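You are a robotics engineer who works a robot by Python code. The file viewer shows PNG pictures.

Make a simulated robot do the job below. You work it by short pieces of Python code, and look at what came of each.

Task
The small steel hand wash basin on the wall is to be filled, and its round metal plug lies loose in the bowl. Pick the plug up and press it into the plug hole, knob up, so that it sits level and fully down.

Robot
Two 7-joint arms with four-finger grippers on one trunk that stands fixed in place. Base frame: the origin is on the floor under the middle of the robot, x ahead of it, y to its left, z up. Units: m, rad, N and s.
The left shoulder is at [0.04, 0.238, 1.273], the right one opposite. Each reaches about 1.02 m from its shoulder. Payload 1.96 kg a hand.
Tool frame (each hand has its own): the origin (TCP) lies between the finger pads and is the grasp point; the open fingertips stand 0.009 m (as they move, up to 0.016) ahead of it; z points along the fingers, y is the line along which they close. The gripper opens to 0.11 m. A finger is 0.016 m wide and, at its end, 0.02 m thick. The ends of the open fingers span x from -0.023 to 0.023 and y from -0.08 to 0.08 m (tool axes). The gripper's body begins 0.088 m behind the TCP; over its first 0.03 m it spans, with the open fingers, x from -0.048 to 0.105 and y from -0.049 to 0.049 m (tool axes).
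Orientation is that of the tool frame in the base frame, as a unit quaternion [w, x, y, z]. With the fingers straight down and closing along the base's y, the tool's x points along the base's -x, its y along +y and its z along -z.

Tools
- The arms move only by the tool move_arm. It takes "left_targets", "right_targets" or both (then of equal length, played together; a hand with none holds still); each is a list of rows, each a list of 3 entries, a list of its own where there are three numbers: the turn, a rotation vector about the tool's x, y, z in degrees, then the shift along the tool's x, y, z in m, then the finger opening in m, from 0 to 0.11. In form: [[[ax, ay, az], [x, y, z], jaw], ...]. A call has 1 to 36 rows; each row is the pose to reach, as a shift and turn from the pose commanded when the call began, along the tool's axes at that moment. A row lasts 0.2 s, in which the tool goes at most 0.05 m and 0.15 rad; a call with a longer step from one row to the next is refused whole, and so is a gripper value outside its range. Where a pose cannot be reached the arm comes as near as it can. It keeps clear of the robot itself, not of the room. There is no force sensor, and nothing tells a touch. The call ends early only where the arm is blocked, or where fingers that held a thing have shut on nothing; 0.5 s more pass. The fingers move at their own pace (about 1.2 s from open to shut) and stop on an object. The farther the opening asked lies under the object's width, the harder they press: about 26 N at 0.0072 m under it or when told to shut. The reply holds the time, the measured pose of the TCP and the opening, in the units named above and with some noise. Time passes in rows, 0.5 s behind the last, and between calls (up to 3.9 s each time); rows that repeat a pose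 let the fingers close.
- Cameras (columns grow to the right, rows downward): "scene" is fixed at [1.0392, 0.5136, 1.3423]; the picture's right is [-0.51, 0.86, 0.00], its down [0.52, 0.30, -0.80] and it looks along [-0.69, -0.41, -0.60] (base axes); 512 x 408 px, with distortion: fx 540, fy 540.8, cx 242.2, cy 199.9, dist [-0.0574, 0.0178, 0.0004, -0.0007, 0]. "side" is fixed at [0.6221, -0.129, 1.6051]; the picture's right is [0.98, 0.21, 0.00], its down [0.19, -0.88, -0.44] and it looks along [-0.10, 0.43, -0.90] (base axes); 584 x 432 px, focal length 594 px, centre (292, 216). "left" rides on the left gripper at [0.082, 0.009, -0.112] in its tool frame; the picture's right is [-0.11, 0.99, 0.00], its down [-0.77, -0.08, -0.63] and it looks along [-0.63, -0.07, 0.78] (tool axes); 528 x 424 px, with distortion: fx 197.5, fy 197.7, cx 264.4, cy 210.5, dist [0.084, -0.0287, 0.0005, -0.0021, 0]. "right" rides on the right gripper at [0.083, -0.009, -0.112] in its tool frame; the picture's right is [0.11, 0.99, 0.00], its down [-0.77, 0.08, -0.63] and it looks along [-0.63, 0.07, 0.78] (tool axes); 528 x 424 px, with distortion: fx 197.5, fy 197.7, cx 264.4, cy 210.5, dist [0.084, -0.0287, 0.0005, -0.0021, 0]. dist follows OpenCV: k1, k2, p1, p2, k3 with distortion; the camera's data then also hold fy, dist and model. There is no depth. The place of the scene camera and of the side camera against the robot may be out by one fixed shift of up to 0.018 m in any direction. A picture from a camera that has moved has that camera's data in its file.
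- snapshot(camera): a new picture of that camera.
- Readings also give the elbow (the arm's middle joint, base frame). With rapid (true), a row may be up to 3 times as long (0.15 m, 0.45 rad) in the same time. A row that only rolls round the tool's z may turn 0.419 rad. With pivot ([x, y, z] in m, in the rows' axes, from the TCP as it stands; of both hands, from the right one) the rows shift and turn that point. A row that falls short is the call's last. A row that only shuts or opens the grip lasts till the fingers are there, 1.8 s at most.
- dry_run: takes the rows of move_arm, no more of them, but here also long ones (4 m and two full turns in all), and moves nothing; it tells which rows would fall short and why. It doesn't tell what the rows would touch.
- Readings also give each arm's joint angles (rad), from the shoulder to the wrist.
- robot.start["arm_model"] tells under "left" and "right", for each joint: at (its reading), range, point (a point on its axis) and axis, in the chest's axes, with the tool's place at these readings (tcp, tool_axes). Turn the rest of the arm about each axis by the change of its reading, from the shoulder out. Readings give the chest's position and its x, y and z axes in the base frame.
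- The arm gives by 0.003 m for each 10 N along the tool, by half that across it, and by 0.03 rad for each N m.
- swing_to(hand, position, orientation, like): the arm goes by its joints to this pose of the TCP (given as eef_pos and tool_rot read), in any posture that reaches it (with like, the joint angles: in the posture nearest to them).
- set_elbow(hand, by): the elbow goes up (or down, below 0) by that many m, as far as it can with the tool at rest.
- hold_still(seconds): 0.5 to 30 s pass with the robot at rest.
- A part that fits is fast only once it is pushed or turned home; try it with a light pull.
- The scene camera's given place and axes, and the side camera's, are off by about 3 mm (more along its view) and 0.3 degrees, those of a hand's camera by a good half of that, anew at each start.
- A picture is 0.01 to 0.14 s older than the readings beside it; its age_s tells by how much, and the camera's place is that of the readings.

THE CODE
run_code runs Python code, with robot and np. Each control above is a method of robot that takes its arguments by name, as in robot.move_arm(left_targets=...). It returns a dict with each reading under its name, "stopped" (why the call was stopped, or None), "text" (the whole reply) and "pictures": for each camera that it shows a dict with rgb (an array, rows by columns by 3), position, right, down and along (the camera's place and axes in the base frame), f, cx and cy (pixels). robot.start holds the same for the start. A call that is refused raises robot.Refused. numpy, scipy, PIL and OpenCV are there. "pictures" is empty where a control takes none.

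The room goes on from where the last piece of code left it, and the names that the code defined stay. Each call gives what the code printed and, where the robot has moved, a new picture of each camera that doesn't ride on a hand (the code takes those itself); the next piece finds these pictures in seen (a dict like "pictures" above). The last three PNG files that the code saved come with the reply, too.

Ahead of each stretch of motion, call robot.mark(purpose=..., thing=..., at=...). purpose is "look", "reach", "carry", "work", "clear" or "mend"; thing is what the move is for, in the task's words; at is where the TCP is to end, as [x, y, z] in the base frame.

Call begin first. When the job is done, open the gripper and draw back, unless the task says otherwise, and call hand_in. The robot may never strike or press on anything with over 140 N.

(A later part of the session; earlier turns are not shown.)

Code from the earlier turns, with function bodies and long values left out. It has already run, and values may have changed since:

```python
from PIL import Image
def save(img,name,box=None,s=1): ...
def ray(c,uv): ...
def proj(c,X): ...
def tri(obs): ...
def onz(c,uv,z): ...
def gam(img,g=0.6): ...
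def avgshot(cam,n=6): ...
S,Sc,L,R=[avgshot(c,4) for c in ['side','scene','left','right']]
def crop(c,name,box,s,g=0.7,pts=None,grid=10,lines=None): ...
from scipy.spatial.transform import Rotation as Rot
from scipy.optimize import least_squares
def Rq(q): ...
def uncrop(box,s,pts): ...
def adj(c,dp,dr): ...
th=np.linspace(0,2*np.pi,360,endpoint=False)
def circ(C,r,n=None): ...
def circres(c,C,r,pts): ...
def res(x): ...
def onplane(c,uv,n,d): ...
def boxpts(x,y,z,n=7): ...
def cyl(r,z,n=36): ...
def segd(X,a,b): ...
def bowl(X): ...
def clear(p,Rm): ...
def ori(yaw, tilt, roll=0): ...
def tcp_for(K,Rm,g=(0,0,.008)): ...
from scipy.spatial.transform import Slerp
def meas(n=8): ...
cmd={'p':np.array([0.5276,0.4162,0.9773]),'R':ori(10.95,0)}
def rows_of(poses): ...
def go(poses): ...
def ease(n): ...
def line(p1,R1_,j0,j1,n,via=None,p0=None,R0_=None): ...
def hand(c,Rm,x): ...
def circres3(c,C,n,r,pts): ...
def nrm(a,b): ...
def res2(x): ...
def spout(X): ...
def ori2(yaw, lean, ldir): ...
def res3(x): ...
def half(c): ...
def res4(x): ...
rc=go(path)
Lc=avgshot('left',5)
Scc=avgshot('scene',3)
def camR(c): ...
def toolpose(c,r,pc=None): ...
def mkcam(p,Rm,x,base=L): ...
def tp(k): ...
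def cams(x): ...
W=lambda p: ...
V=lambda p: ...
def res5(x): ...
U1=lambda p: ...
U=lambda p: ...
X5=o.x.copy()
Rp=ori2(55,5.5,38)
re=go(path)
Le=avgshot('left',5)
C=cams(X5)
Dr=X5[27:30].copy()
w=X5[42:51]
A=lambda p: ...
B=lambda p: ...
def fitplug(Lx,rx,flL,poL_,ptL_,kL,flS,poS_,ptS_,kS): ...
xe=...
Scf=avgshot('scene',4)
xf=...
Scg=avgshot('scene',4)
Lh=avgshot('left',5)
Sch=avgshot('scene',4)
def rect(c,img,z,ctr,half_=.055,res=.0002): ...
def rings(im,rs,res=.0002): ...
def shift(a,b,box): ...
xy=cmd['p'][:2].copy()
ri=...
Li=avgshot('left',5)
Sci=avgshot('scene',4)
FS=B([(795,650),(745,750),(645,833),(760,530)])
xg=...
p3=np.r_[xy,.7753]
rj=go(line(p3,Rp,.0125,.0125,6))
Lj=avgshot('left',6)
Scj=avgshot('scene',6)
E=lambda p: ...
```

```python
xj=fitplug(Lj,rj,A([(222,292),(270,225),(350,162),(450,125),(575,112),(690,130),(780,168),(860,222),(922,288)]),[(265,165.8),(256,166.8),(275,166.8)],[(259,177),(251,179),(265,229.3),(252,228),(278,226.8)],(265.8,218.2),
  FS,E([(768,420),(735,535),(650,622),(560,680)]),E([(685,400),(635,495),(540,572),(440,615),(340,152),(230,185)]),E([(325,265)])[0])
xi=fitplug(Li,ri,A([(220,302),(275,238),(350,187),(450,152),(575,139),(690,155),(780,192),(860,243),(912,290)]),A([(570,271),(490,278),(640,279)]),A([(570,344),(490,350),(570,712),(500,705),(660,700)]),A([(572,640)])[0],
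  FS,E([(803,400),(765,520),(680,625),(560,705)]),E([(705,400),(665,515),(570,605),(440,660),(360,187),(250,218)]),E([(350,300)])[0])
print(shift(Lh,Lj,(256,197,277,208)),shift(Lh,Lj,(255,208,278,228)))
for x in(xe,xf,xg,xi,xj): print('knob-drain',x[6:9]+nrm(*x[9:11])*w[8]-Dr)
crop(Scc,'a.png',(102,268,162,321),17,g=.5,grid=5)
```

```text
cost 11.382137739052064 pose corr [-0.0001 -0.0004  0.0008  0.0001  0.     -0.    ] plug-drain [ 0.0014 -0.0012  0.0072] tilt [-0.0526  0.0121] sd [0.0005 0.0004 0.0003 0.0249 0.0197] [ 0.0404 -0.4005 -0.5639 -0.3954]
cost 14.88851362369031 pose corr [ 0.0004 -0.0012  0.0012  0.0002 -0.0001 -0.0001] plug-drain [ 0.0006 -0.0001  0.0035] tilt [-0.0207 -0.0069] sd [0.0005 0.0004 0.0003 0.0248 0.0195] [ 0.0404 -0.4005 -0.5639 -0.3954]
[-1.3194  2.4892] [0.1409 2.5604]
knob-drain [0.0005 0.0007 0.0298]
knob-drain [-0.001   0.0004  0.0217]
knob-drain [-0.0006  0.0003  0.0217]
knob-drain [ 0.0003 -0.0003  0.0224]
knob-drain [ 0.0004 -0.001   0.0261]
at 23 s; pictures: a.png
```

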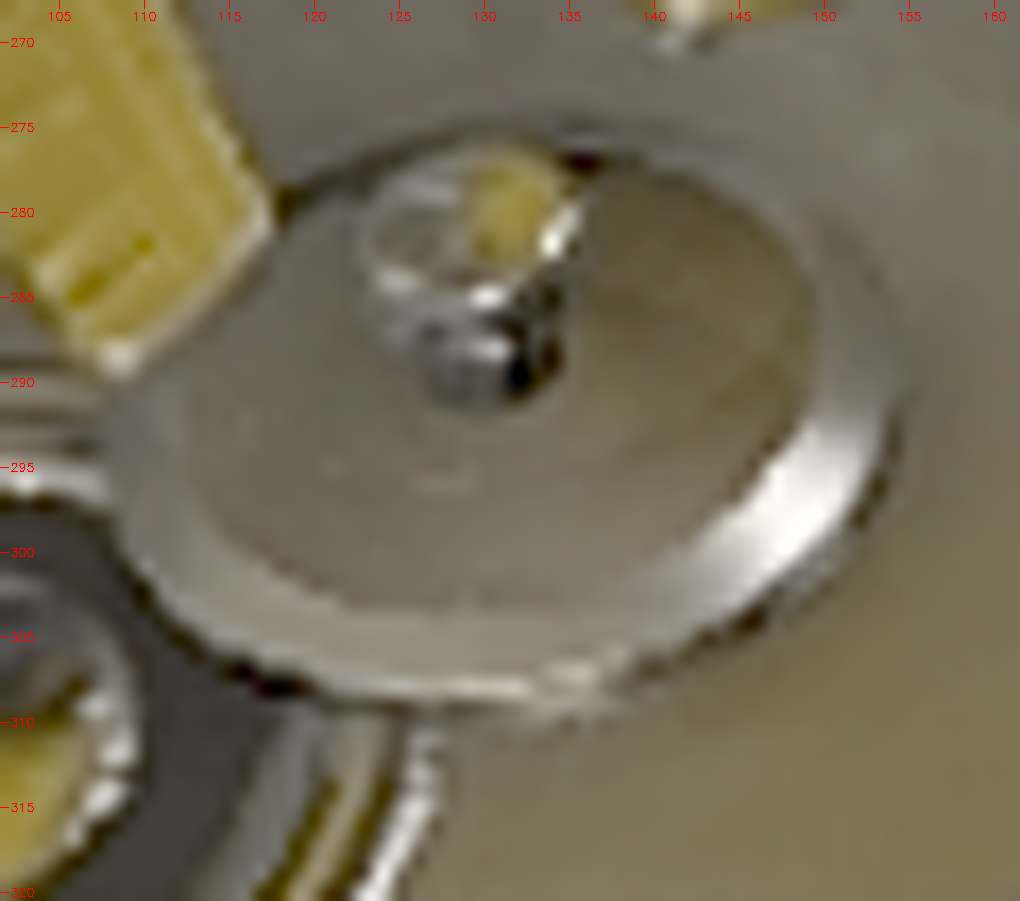

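```python
xy2=xy+[-.0008,.0008]
robot.mark(purpose='mend',thing='plug tipped in the fingers',at=np.r_[xy2,.774].round(4).tolist())
pa_=np.r_[xy2,.7715]
rk=go(line(pa_,Rp,.0125,.0125,2)+[(pa_,Rp,.03),(np.r_[xy2,.7742],Rp,.03)])
Lk=avgshot('left',6);Sck=avgshot('scene',6)
print(toolpose(Lk,rk,cmd['p'])[2])
for nm,a in[('f',Scf),('g',Scg),('i',Sci)]: print(nm+'-k knob',shift(a,Sck,(88,295,98,312)),'edge',shift(a,Sck,(104,307,121,326)))
crop(Lk,'b.png',(185,130,345,270),7,g=.7)
crop(Sck,'c.png',(72,285,132,338),17,g=.5,grid=5)
```

```text
stopped None [0.6897, 0.0639, 0.7738] 0.0322 [0.977, 0.157, -1.157, 1.063, 1.4, -1.831, 2.337] [0.4132, 0.2765, 1.0357]
err [ 0.0001 -0.0018 -0.0004] [ 0.1203 -0.0447  0.0177]
[[0.6875 0.0652 0.7748]
 [0.6897 0.0639 0.7738]
 [0.6896 0.0657 0.7742]]
f-k knob [-0.4541  0.6898] edge [-0.2011  0.6472]
g-k knob [0.2434 0.4889] edge [-0.0166  0.6138]
i-k knob [0.5442 0.2923] edge [0.4006 0.4584]
at 24 s; pictures: scene, side, b.png, c.png
```

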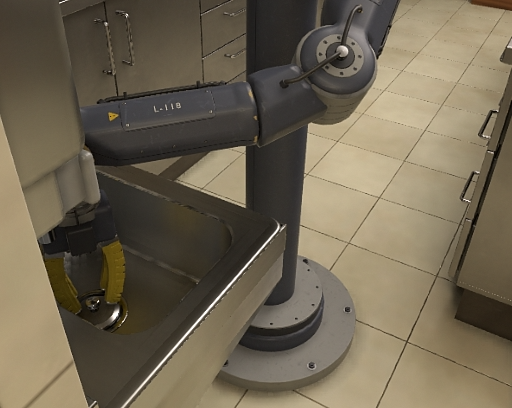

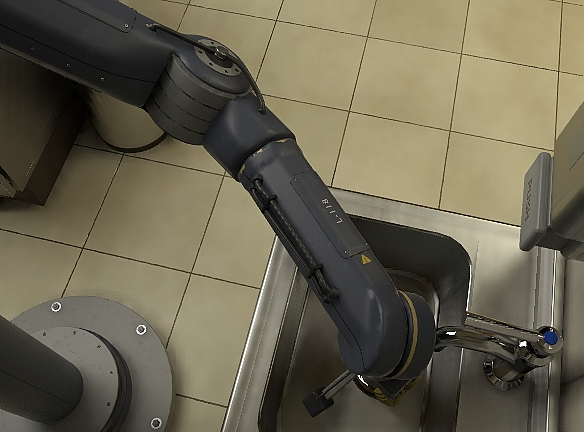

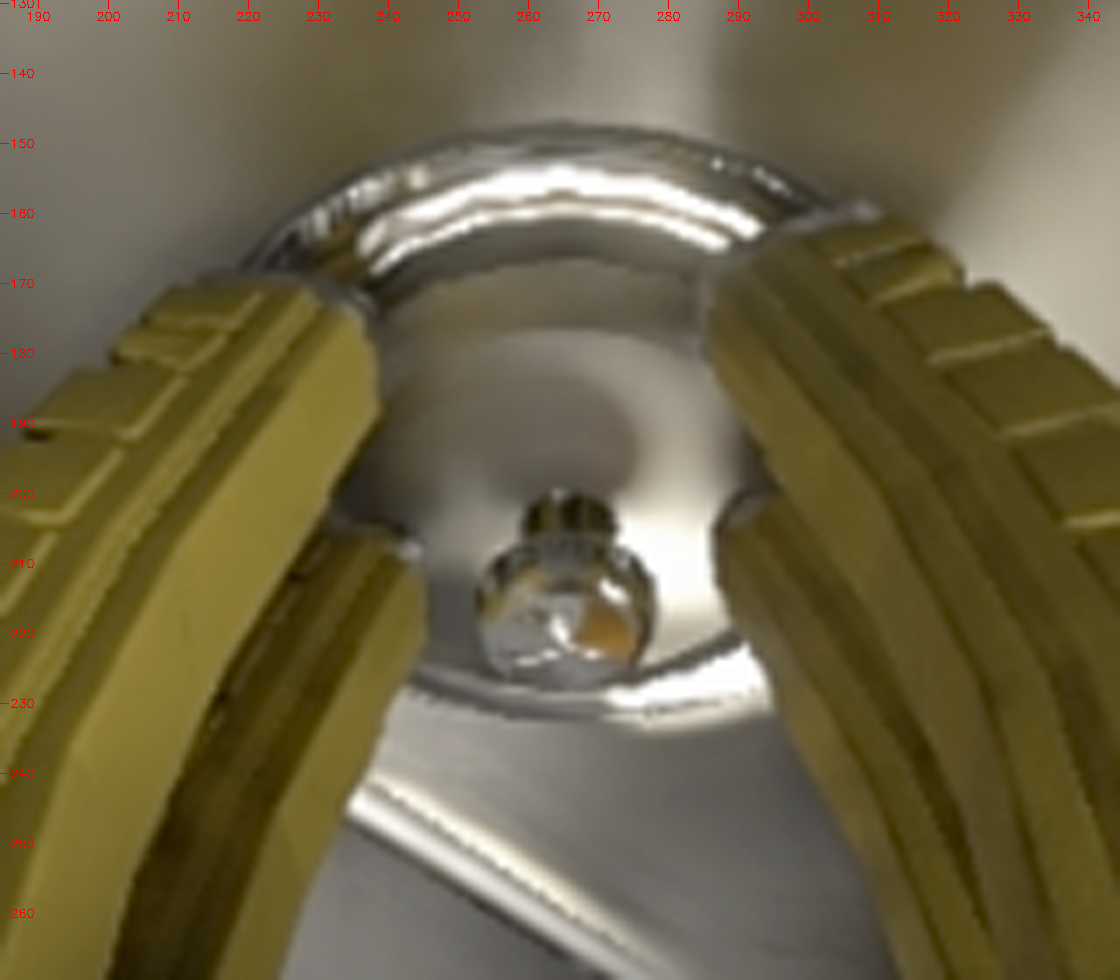

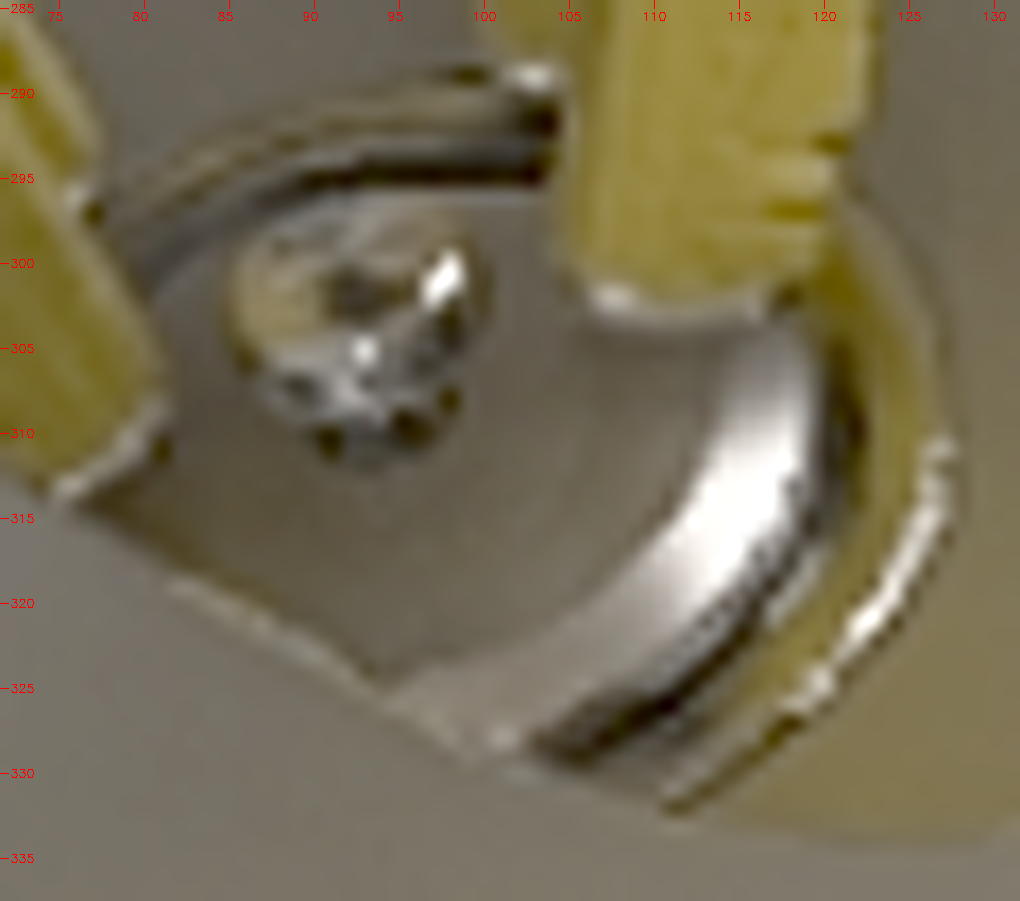

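```python
xk=fitplug(Lk,rk,A([(240,265),(290,210),(360,167),(450,136),(570,122),(690,138),(780,175),(820,200)]),A([(570,252),(490,260),(640,260),(420,290),(700,280)]),A([(570,326),(490,333),(660,347),(570,688),(500,685),(660,672),(430,670),(720,640)]),A([(566,612)])[0],
  FS,E([(815,410),(777,528),(690,630),(570,708)]),E([(715,410),(675,520),(580,610),(440,665),(380,190),(250,225),(500,192)]),E([(360,305)])[0])
ck=mkcam(np.zeros(3),np.eye(3),X5)
p,Rm,_=toolpose(Lk,rk);p=p+xk[:3];print('knob in tool',Rm.T@(xk[6:9]+[0,0,w[8]]-p))
p,Rm,_=toolpose(Le,re);p=p+xe[:3];print('knob in tool e',Rm.T@(xe[6:9]+[0,0,w[8]]-p))
for z in(.78,.79,.80,.81,.82): print(clear(np.r_[xy2,z],Rp)[:3])
```

```text
cost 9.230081260867488 pose corr [ 0.0005 -0.0006  0.001   0.0001 -0.     -0.0001] plug-drain [0.0016 0.0006 0.0035] tilt [-0.0592 -0.0002] sd [0.0004 0.0004 0.0003 0.0175 0.0157] [ 0.0404 -0.4005 -0.5639 -0.3954]
knob in tool [-0.0184 -0.0018  0.0053]
knob in tool e [-0.0157 -0.0005  0.0051]
[(0.0118, 'wrist-lever'), (0.0123, 'box-spout'), (0.0124, 'body-spout')]
[(0.0115, 'body-spout'), (0.0115, 'wrist-lever'), (0.012, 'box-spout')]
[(0.0106, 'body-spout'), (0.0117, 'box-spout'), (0.0156, 'wrist-lever')]
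[(0.0096, 'body-spout'), (0.0114, 'box-spout'), (0.018, 'wrist-lever')]
[(0.0088, 'body-spout'), (0.0114, 'box-spout'), (0.0155, 'fing-spout')]
at 24 s; pictures: none, as the robot has not moved
```

```python
xy3=xy2+[.0009,.0007];xy4=xy3+[-.0007,-.0003]
robot.mark(purpose='work',thing='plug into the plug hole',at=np.r_[xy4,.771].round(4).tolist())
pc_=np.r_[xy3,.7740]
up=line(np.r_[xy4,.807],Rp,.0125,.0125,4,p0=pc_,R0_=Rp)
dn=line(np.r_[xy4,.7625],Rp,.0125,.0125,10,via=np.r_[xy4,.775],p0=up[-1][0],R0_=Rp)
rl=go([(pc_,Rp,.03),(pc_,Rp,.0125)]+up+dn)
Ll=avgshot('left',6);Scl=avgshot('scene',6)
print(toolpose(Ll,rl,cmd['p'])[2])
for nm,a in[('f',Scf),('g',Scg),('i',Sci),('k',Sck)]: print(nm+'-l knob',shift(a,Scl,(88,295,98,312)),'edge',shift(a,Scl,(104,307,121,326)))
crop(Ll,'b.png',(185,130,345,270),7,g=.7)
crop(Scl,'c.png',(72,285,132,338),17,g=.5,grid=5)
```

```text
stopped None [0.6889, 0.0659, 0.7701] 0.0236 [0.97, 0.157, -1.15, 1.059, 1.382, -1.82, 2.33] [0.4128, 0.2776, 1.0359]
err [-0.0009 -0.0002  0.0076] [ 0.2725 -0.3538 -0.1397]
[[0.6881 0.0666 0.7708]
 [0.6889 0.0659 0.7701]
 [0.6898 0.0661 0.7625]]
f-l knob [0.6969 0.0647] edge [ 0.7966 -0.0787]
g-l knob [ 1.2408 -0.1402] edge [ 0.979  -0.1481]
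i-l knob [ 1.5307 -0.3287] edge [ 1.4779 -0.4487]
k-l knob [ 1.0724 -0.5748] edge [ 1.2324 -1.1572]
at 28 s; pictures: scene, side, b.png, c.png
```

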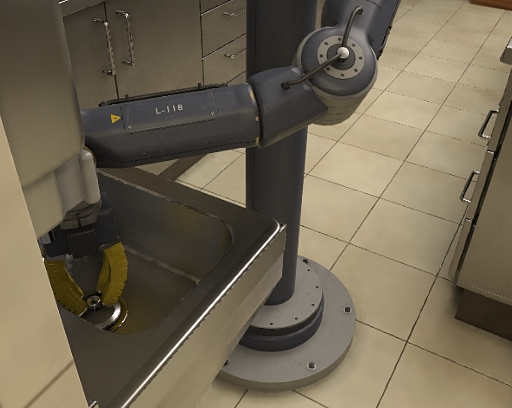

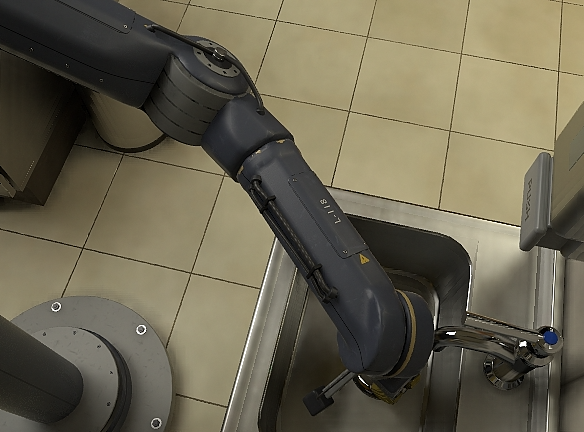

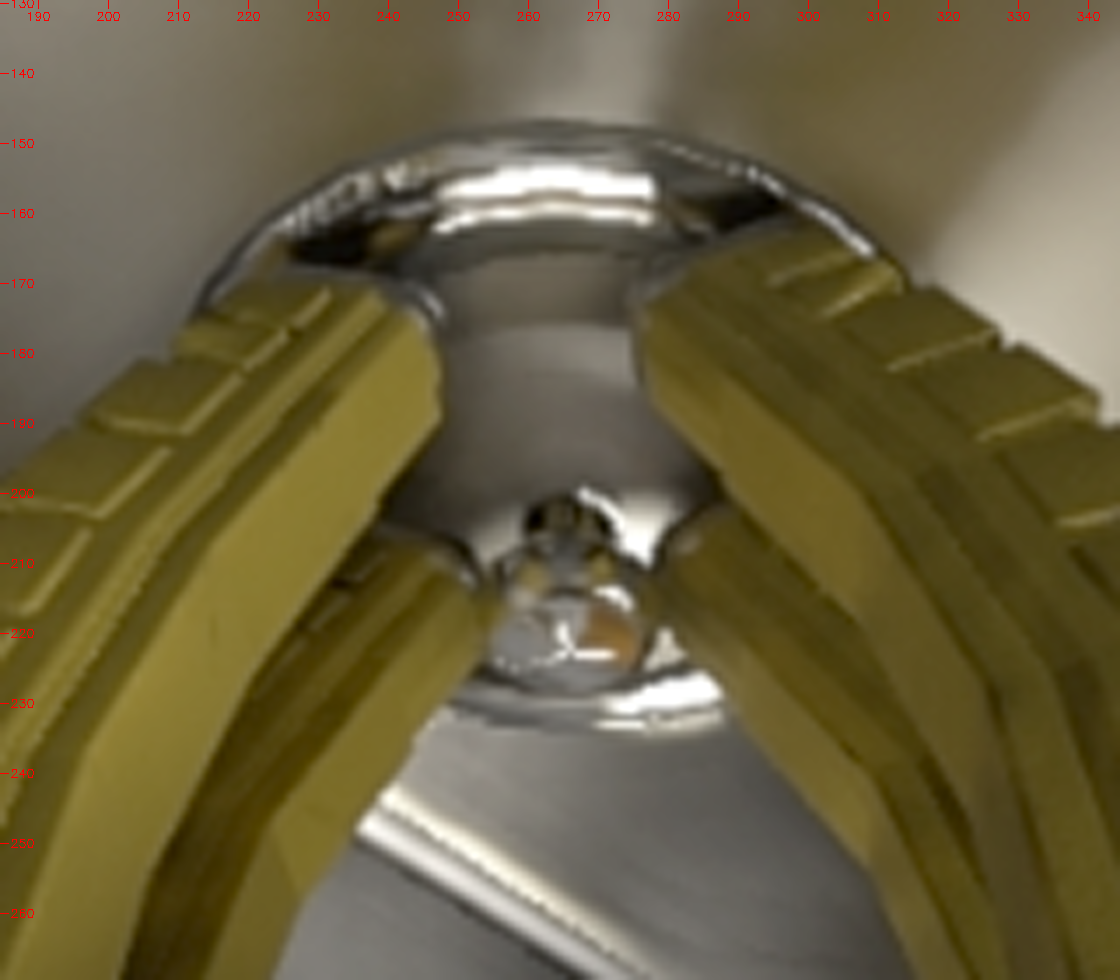

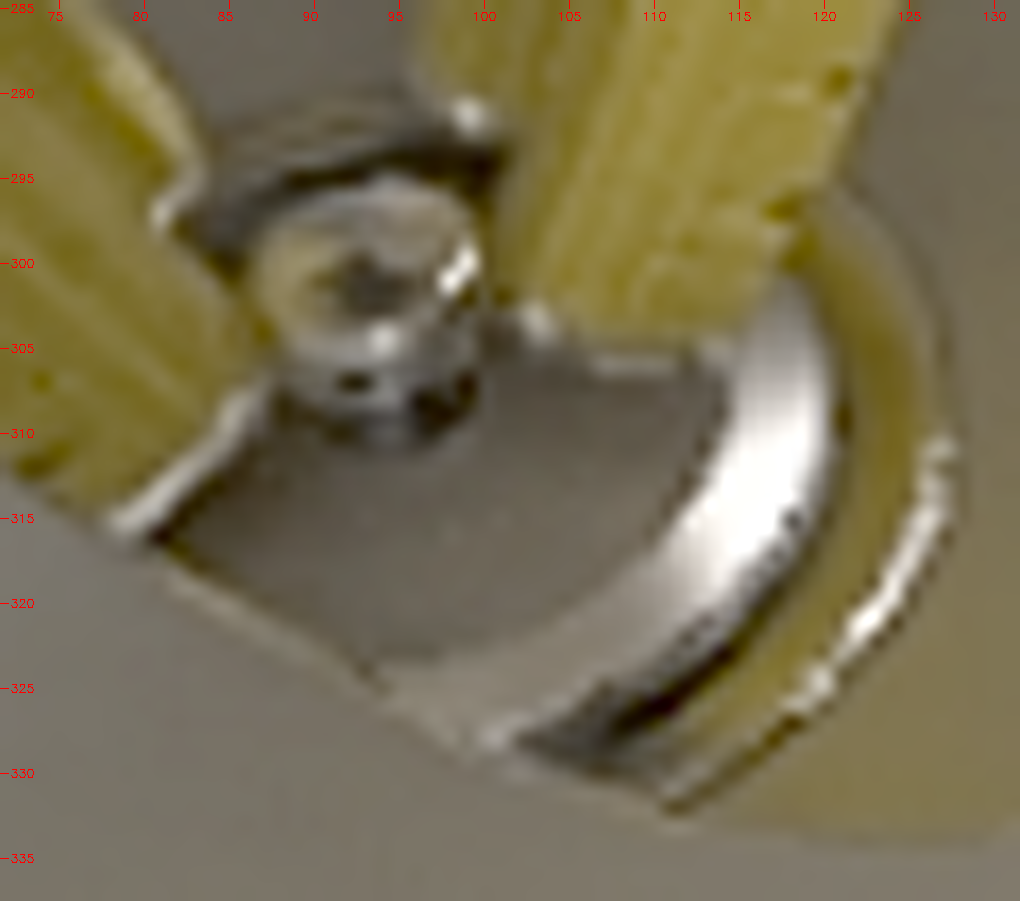

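```python
p3=np.r_[xy4,.7750]
robot.mark(purpose='work',thing='plug, light pull to check the fit',at=p3.round(4).tolist())
rm=go(line(p3,Rp,.0125,.0125,5))
Lm=avgshot('left',6);Scm=avgshot('scene',6)
print(toolpose(Lm,rm,cmd['p'])[2])
for nm,a in[('g',Scg),('h',Sch),('l',Scl)]: print(nm+'-m knob',shift(a,Scm,(88,295,99,312)),'edge',shift(a,Scm,(104,307,121,326)),'body',shift(a,Scm,(50,235,105,262)))
for nm,a in[('h',Lh),('l',Ll),('k',Lk)]: print('hand',nm,'knob',shift(a,Lm,(256,197,277,226)),'edge',shift(a,Lm,(252,170,274,181)),'flange',shift(a,Lm,(235,140,300,151)))
crop(Lm,'b.png',(185,130,345,270),7,g=.7)
crop(Scm,'c.png',(72,285,132,338),17,g=.5,grid=5)
```

```text
stopped None [0.6896, 0.0659, 0.775] 0.0195 [0.972, 0.161, -1.15, 1.073, 1.393, -1.834, 2.34] [0.4131, 0.2803, 1.0368]
err [-0.0002 -0.0002  0.    ] [ 0.3747 -0.2952 -0.0922]
[[0.6891 0.0673 0.7743]
 [0.6896 0.0659 0.775 ]
 [0.6898 0.0661 0.775 ]]
g-m knob [ 1.1837 -0.3551] edge [ 0.7222 -0.2356] body [ 0.3597 -2.7145]
h-m knob [1.6311 0.3272] edge [1.3557 0.0512] body [1.4182 0.0578]
l-m knob [-0.2024 -0.244 ] edge [-0.3934  0.166 ] body [-0.5192 -2.5443]
hand h knob [ 0.0832 -1.0667] edge [ 0.5476 -0.9537] flange [-0.7806  0.4919]
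hand l knob [ 0.2665 -3.2164] edge [ 0.4755 -2.192 ] flange [-0.7392 -2.034 ]
hand k knob [ 0.2818 -2.8157] edge [ 0.5181 -2.5969] flange [-6.7633 -3.3851]
at 30 s; pictures: scene, side, b.png, c.png
```

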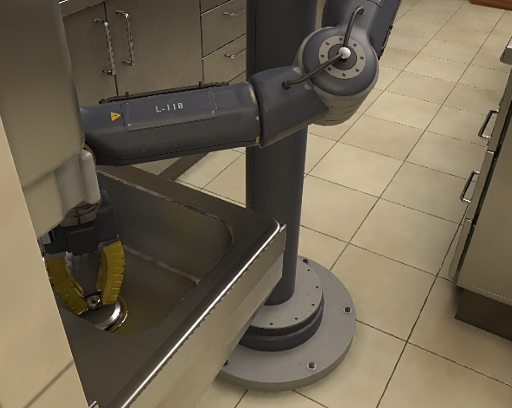

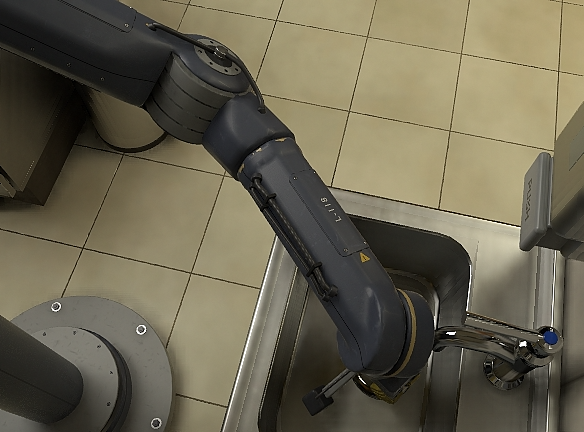

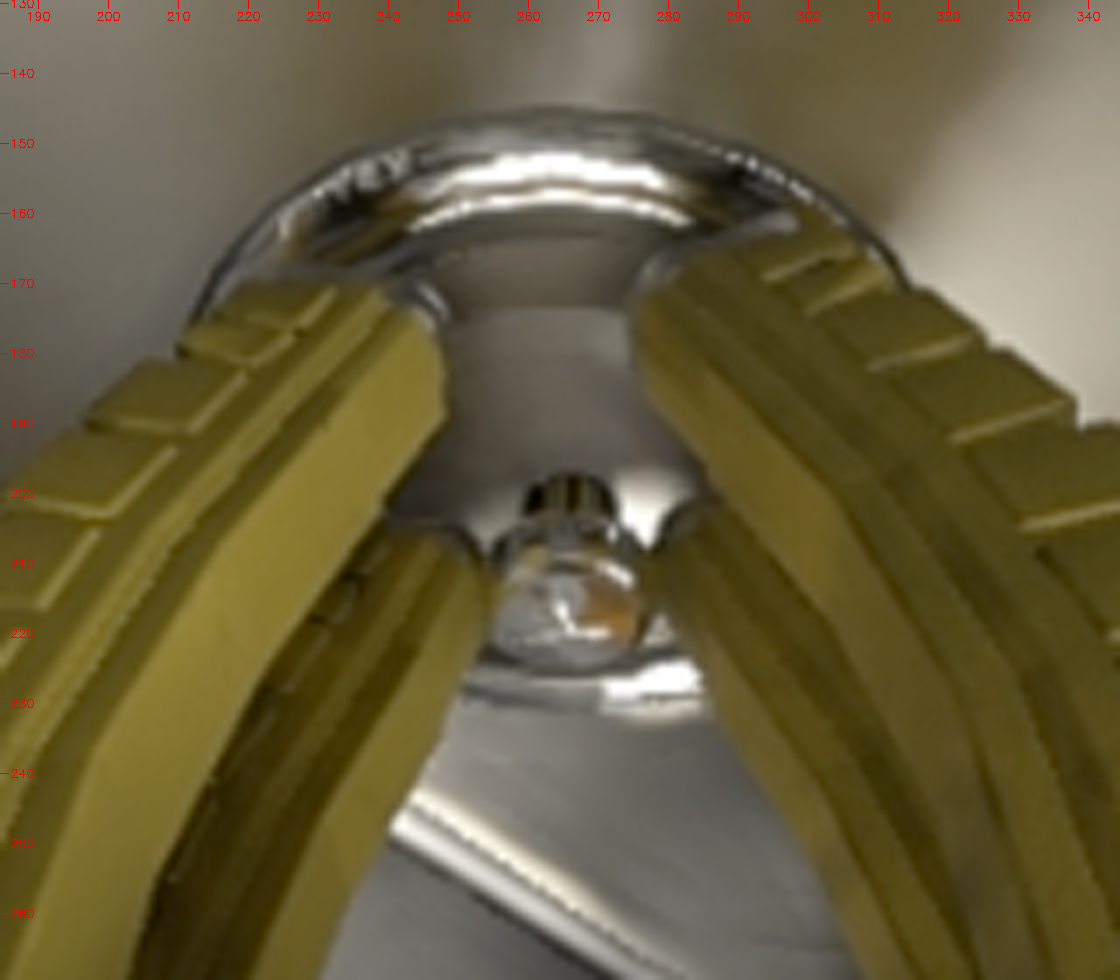

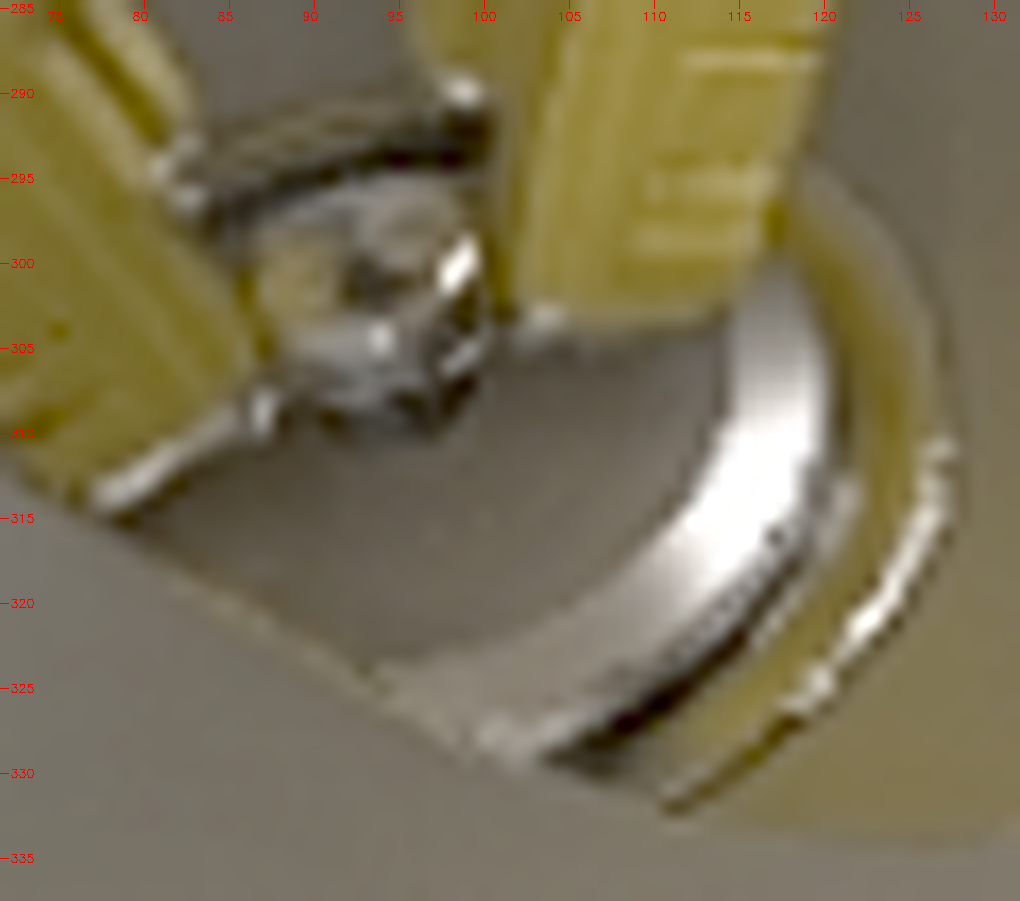

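```python
p3=np.r_[xy4,.7763]
robot.mark(purpose='work',thing='plug, light pull to check the fit',at=p3.round(4).tolist())
rn=go(line(p3,Rp,.0125,.0125,2))
Ln=avgshot('left',6);Scn=avgshot('scene',6)
print(toolpose(Ln,rn,cmd['p'])[2])
for nm,a in[('l',Scl),('m',Scm)]: print(nm+'-n knob',shift(a,Scn,(88,295,99,312)),'edge',shift(a,Scn,(104,307,121,326)),'body',shift(a,Scn,(50,235,105,262)))
for nm,a in[('m',Lm)]: print('hand',nm,'knob',shift(a,Ln,(256,197,277,226)),'edge',shift(a,Ln,(252,170,274,181)),'flange',shift(a,Ln,(235,140,300,151)))
crop(Ln,'b.png',(185,130,345,270),7,g=.7)
crop(Scn,'c.png',(72,285,132,338),17,g=.5,grid=5)
```

```text
stopped None [0.6889, 0.0657, 0.7748] 0.0195 [0.974, 0.162, -1.148, 1.077, 1.396, -1.838, 2.342] [0.4131, 0.2803, 1.0368]
err [-0.0009 -0.0004 -0.0015] [ 0.4234 -0.1409 -0.0966]
[[0.6878 0.0671 0.7765]
 [0.6889 0.0657 0.7748]
 [0.6898 0.0661 0.7763]]
l-n knob [-0.2201 -0.4566] edge [-0.544   0.2823] body [-0.539  -3.0918]
m-n knob [-0.0152 -0.2153] edge [-0.1235  0.0503] body [-0.0001 -0.4885]
hand m knob [-0.2742 -0.3036] edge [-0.4937 -0.3474] flange [-0.282  -0.3431]
at 30 s; pictures: scene, side, b.png, c.png
```

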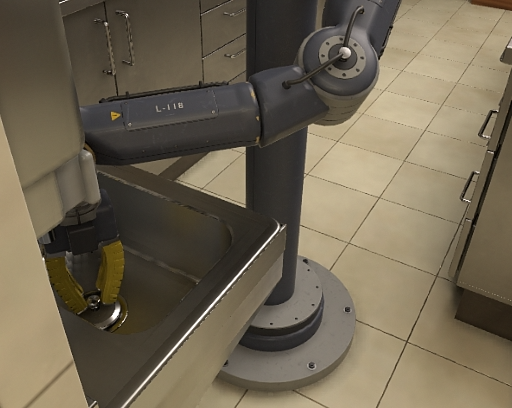

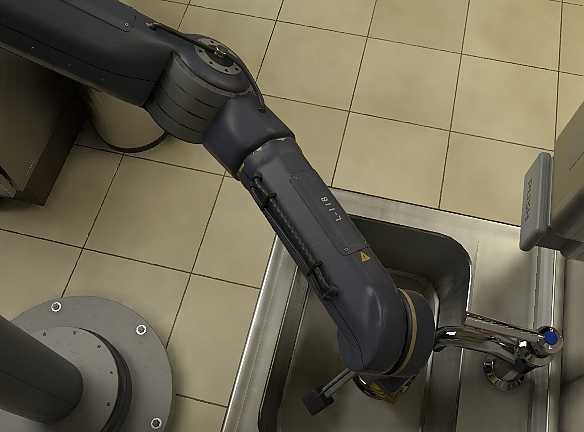

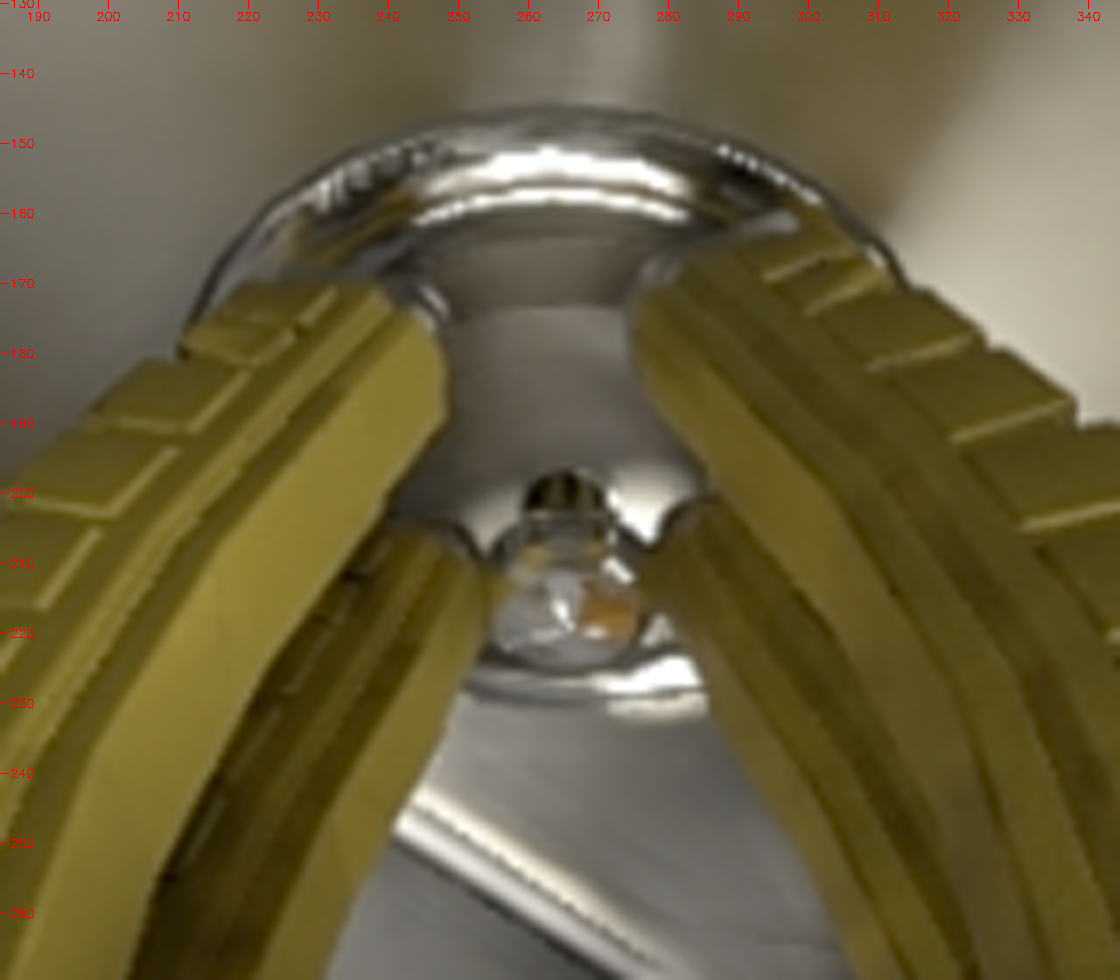

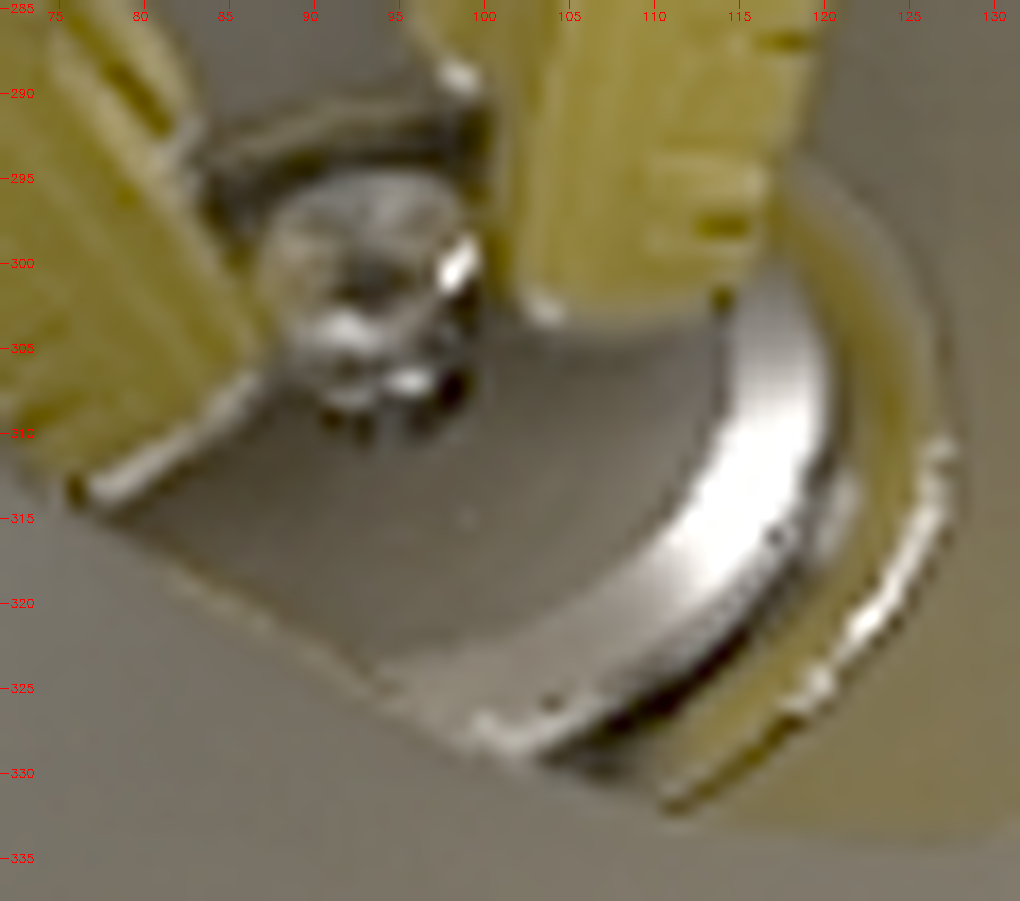

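```python
pr=np.r_[xy4,.7725];pend=np.array([.575,.27,.975]);Rend=ori(35,0)
b1=pr+[-.01,0,.10];b2=np.array([.64,.10,.97])
sl=Slerp([0,1],Rot.from_matrix([Rp,Rend]))
out=[((1-s)**3*pr+3*s*(1-s)**2*b1+3*s*s*(1-s)*b2+s**3*pend,sl(min(1,max(0,(s-.3)/.7))).as_matrix(),.036+.03*max(0,(s-.5)/.5)) for s in ease(14)]
cl=[clear(p,Rm)[0] for p,Rm,j in out];print(cl)
assert min(cl)[0]>.009
robot.mark(purpose='clear',thing='plug',at=pend.tolist())
ro=go([(pr,Rp,.0125),(pr,Rp,.036)]+out)
So=avgshot('side',6);Sco=avgshot('scene',6);Lo=avgshot('left',5)
for nm,a in[('l',Scl),('n',Scn)]: print(nm+'-o knob',shift(a,Sco,(88,295,99,312)),'edge',shift(a,Sco,(104,307,121,326)))
print('tap',shift(S,So,(425,305,565,370)))
crop(So,'a.png',(340,322,425,410),11,g=.6,grid=5)
crop(Sco,'b.png',(62,283,132,338),14,g=.5,grid=5)
crop(Lo,'c.png',(0,0,528,424),2,grid=50)
```

```text
[(0.0126, 'body-spout'), (0.0121, 'body-spout'), (0.0114, 'body-spout'), (0.0093, 'body-spout'), (0.011, 'fing-spout'), (0.013, 'fing-spout'), (0.0275, 'fing-spout'), (0.0524, 'fing-spout'), (0.0689, 'fing-bowl'), (0.0778, 'fing-bowl'), (0.0851, 'fing-bowl'), (0.0891, 'fing-bowl'), (0.0907, 'fing-bowl'), (0.091, 'fing-bowl')]
stopped None [0.5725, 0.2701, 0.9734] 0.0664 [1.1, 0.766, -1.073, 1.82, 2.091, -2.253, 2.354] [0.3471, 0.5229, 1.1321]
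err [-0.0025  0.0001 -0.0016] [0.2186 0.0689 0.1962]
l-o knob [-0.3504 -0.2952] edge [-0.2984  0.2404]
n-o knob [-0.3438  0.0719] edge [0.0369 0.2699]
tap [-0.0041  0.0179]
at 34 s; pictures: scene, side, a.png, b.png, c.png
```

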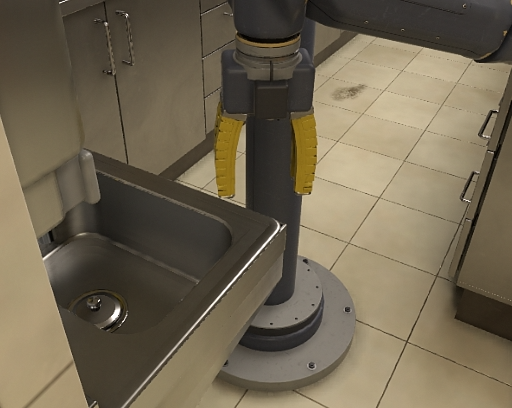

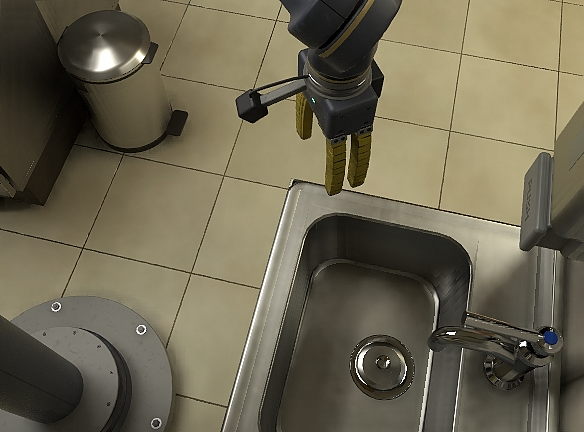

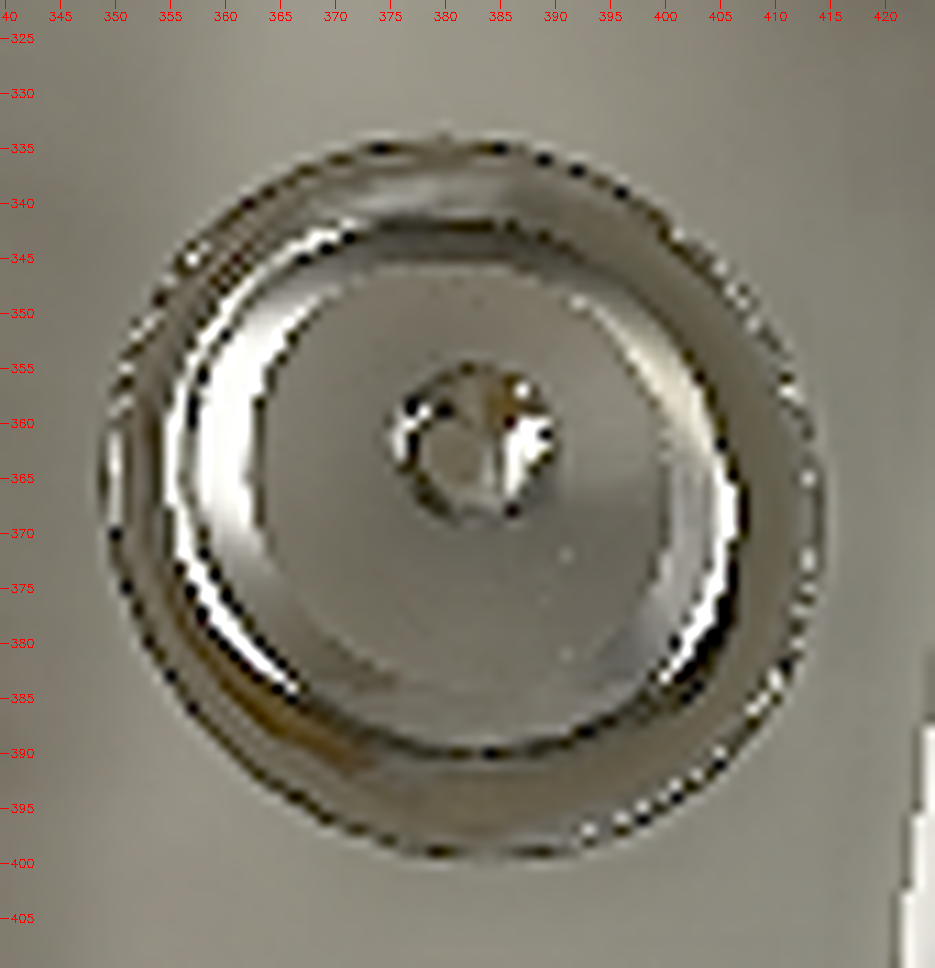

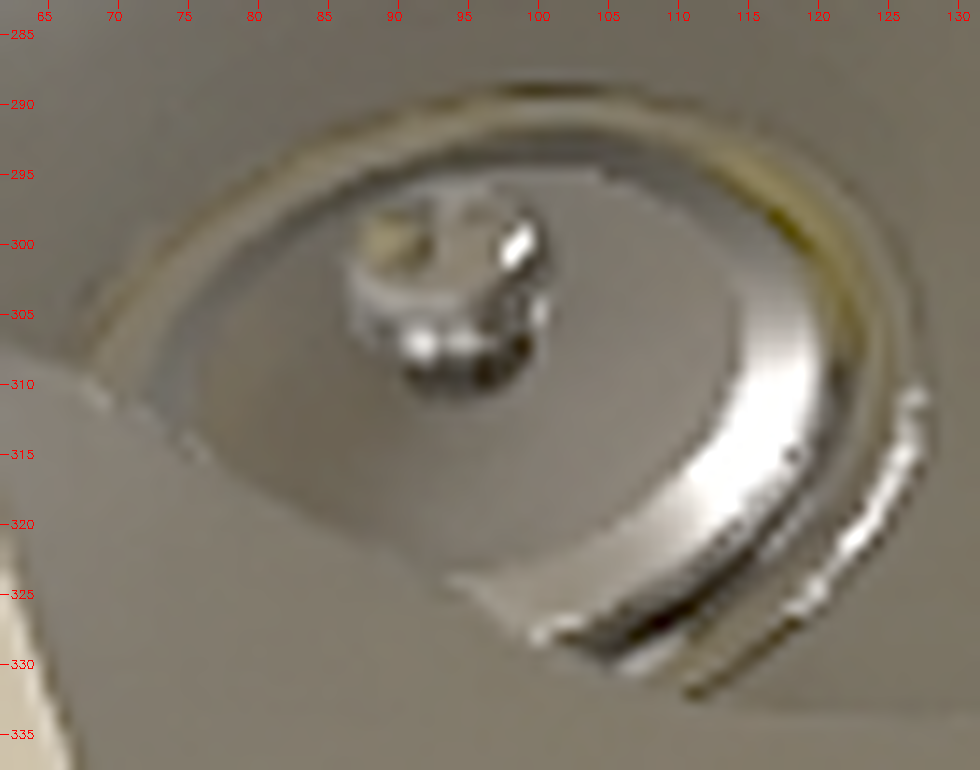

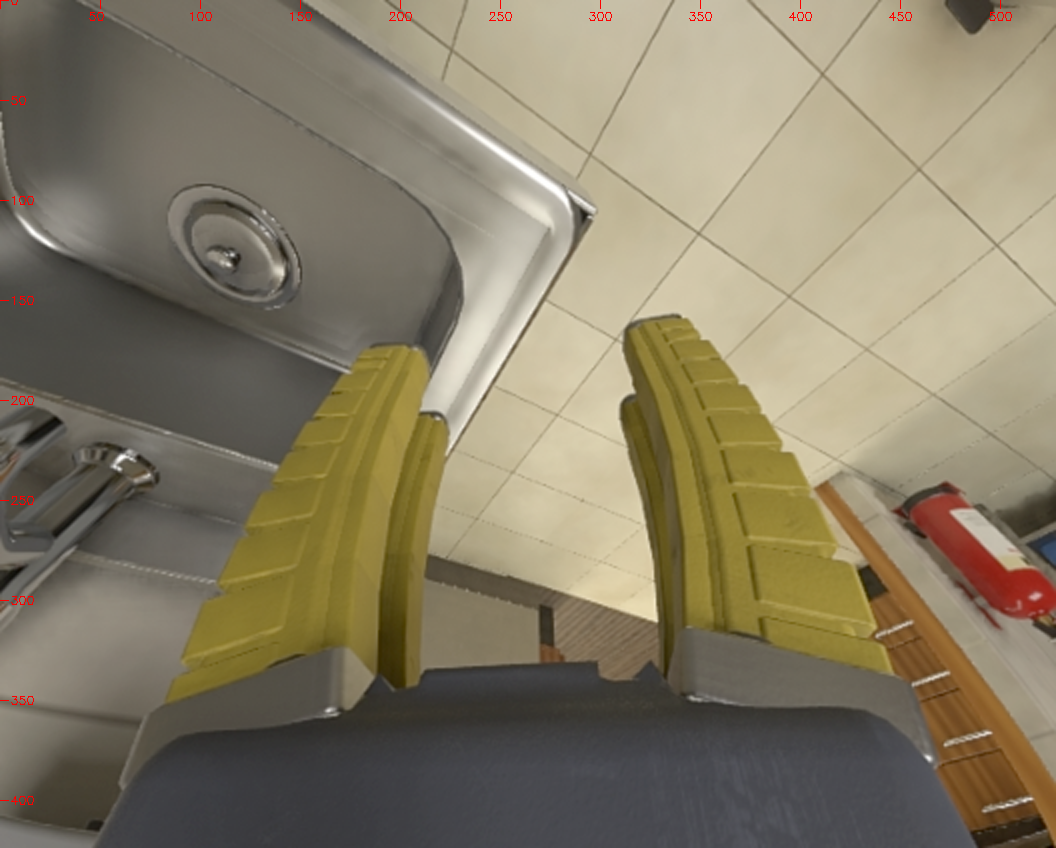

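```python
G=lambda p:uncrop((340,322),11,p);H=lambda p:uncrop((62,283),14,p)
def f(x):
    Pc=x[:3];n=nrm(*x[3:5]);K=Pc+n*w[8]
    return np.concatenate([circres3(C['S'],Pc,n,w[5],G([(195,470),(455,230),(728,495),(475,750),(268,305),(650,305),(280,672),(655,680)])),
     circres3(C['S'],Pc+n*w[6],n,w[7],G([(256,460),(455,264),(675,480),(478,690),(315,320),(610,325),(325,625),(615,635)])),proj(C['S'],K)[0]-G([(473,443)])[0],
     circres3(C['Sc'],Pc,n,w[5],H([(820,370),(785,480),(700,570),(580,625)])),circres3(C['Sc'],Pc+n*w[6],n,w[7],H([(742,320),(690,460),(590,545),(470,572),(560,167),(680,215),(300,245),(200,380)])),proj(C['Sc'],K)[0]-H([(448,268)])[0]])
q=least_squares(f,np.r_[Dr,0,0],x_scale=.003);print('offset',q.x[:3]-Dr,'tilt deg',np.degrees(q.x[3:]),'rms px',q.fun.std())
```

```text
offset [-0.0006  0.0005  0.0024] tilt deg [-3.0896  0.2246] rms px 0.41996850431239113
at 34 s; pictures: none, as the robot has not moved
```

```python
z0=Dr[2]+.0024
qo=least_squares(lambda y:circres(C['S'],np.array([y[0],y[1],z0]),y[2],G([(195,470),(455,230),(728,495),(475,750),(268,305),(650,305),(280,672),(655,680)])),[.7,.078,.034]).x
kk=onz(C['S'],G([(473,443)])[0],z0+w[8])
print('side: centre',qo[:2]-Dr[:2],'knob',kk[:2]-Dr[:2],'tilt',np.degrees((kk[:2]-qo[:2])/w[8]))
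print('knob by two cameras',tri([(C['S'],G([(473,443)])[0]),(C['Sc'],H([(448,268)])[0])])[0]-Dr)
ims=[]
for c,s in((C['S'],So),(C['Sc'],Sco)):
    ims.append(np.hstack([rings(rect(c,s['rgb'],z0,qo),[.034]),rings(rect(c,s['rgb'],z0+w[6],qo),[.0277])]))
v=X5[51:56];ims.append(np.hstack([rings(rect(C['Sc'],Scc['rgb'],v[2],v),[.034]),rings(rect(C['Sc'],Scc['rgb'],v[2]+w[6],v),[.0277])]))
Image.fromarray(np.vstack(ims)).resize((880,1320)).save('a.png')
```

```text
side: centre [-0.0005  0.0003] knob [-0.0019  0.0011] tilt [-4.3238  2.438 ]
knob by two cameras [-0.0016  0.0007  0.0219]
at 34 s; pictures: a.png
```

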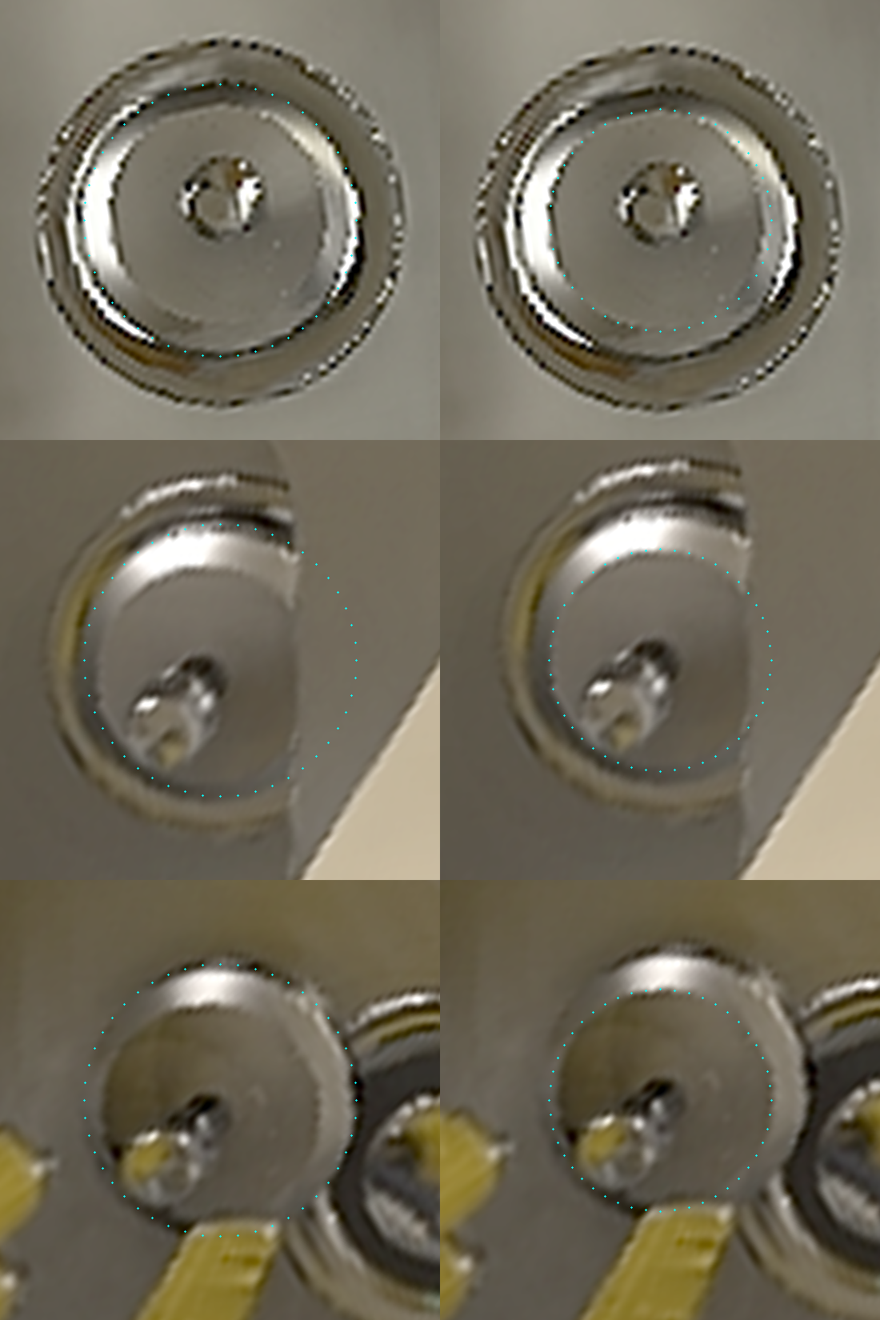

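```python
def tiltcheck(Lx,rx,head,stem_u,near_v,Pc0):
    p,Rm,_=toolpose(Lx,rx);c=mkcam(p,Rm,X5)
    def f(x):
        Pc=np.r_[x[:2],Pc0[2]];n=nrm(*x[2:4]);T=Pc+n*w[6]
        a=np.cross(n,[1,0,0]);a/=np.linalg.norm(a);b=np.cross(n,a)
        ring=T+w[7]*(np.outer(np.cos(th),a)+np.outer(np.sin(th),b))
        return np.r_[proj(c,Pc+n*w[8])[0]-head,proj(c,T)[0][0]-stem_u,proj(c,ring)[:,1].min()-near_v]
    return np.degrees(least_squares(f,np.r_[Pc0[:2],0,0],x_scale=.003).x[2:])
a=lambda x,y:A([(x,y)])[0]
print('loose on floor',tiltcheck(Lc,rc,U1([(588.5,668)])[0],U1([(587.5,0)])[0][0],U1([(0,364)])[0][1],X5[51:54]))
Z=Dr+[0,0,.0028]
print('seated, pressed',tiltcheck(Ll,rl,a(569,617),a(569,0)[0],a(0,323)[1],Z))
print('seated, eased',tiltcheck(Lm,rm,a(570,596),a(570,0)[0],a(0,306)[1],Z))
print('seated, pulled',tiltcheck(Ln,rn,a(568,594),a(566,0)[0],a(0,304)[1],Z))
```

```text
loose on floor [-0.3073  1.1205]
seated, pressed [-5.5702 -4.9835]
seated, eased [-5.2615 -4.5572]
seated, pulled [-5.9622 -3.7241]
at 34 s; pictures: none, as the robot has not moved
```

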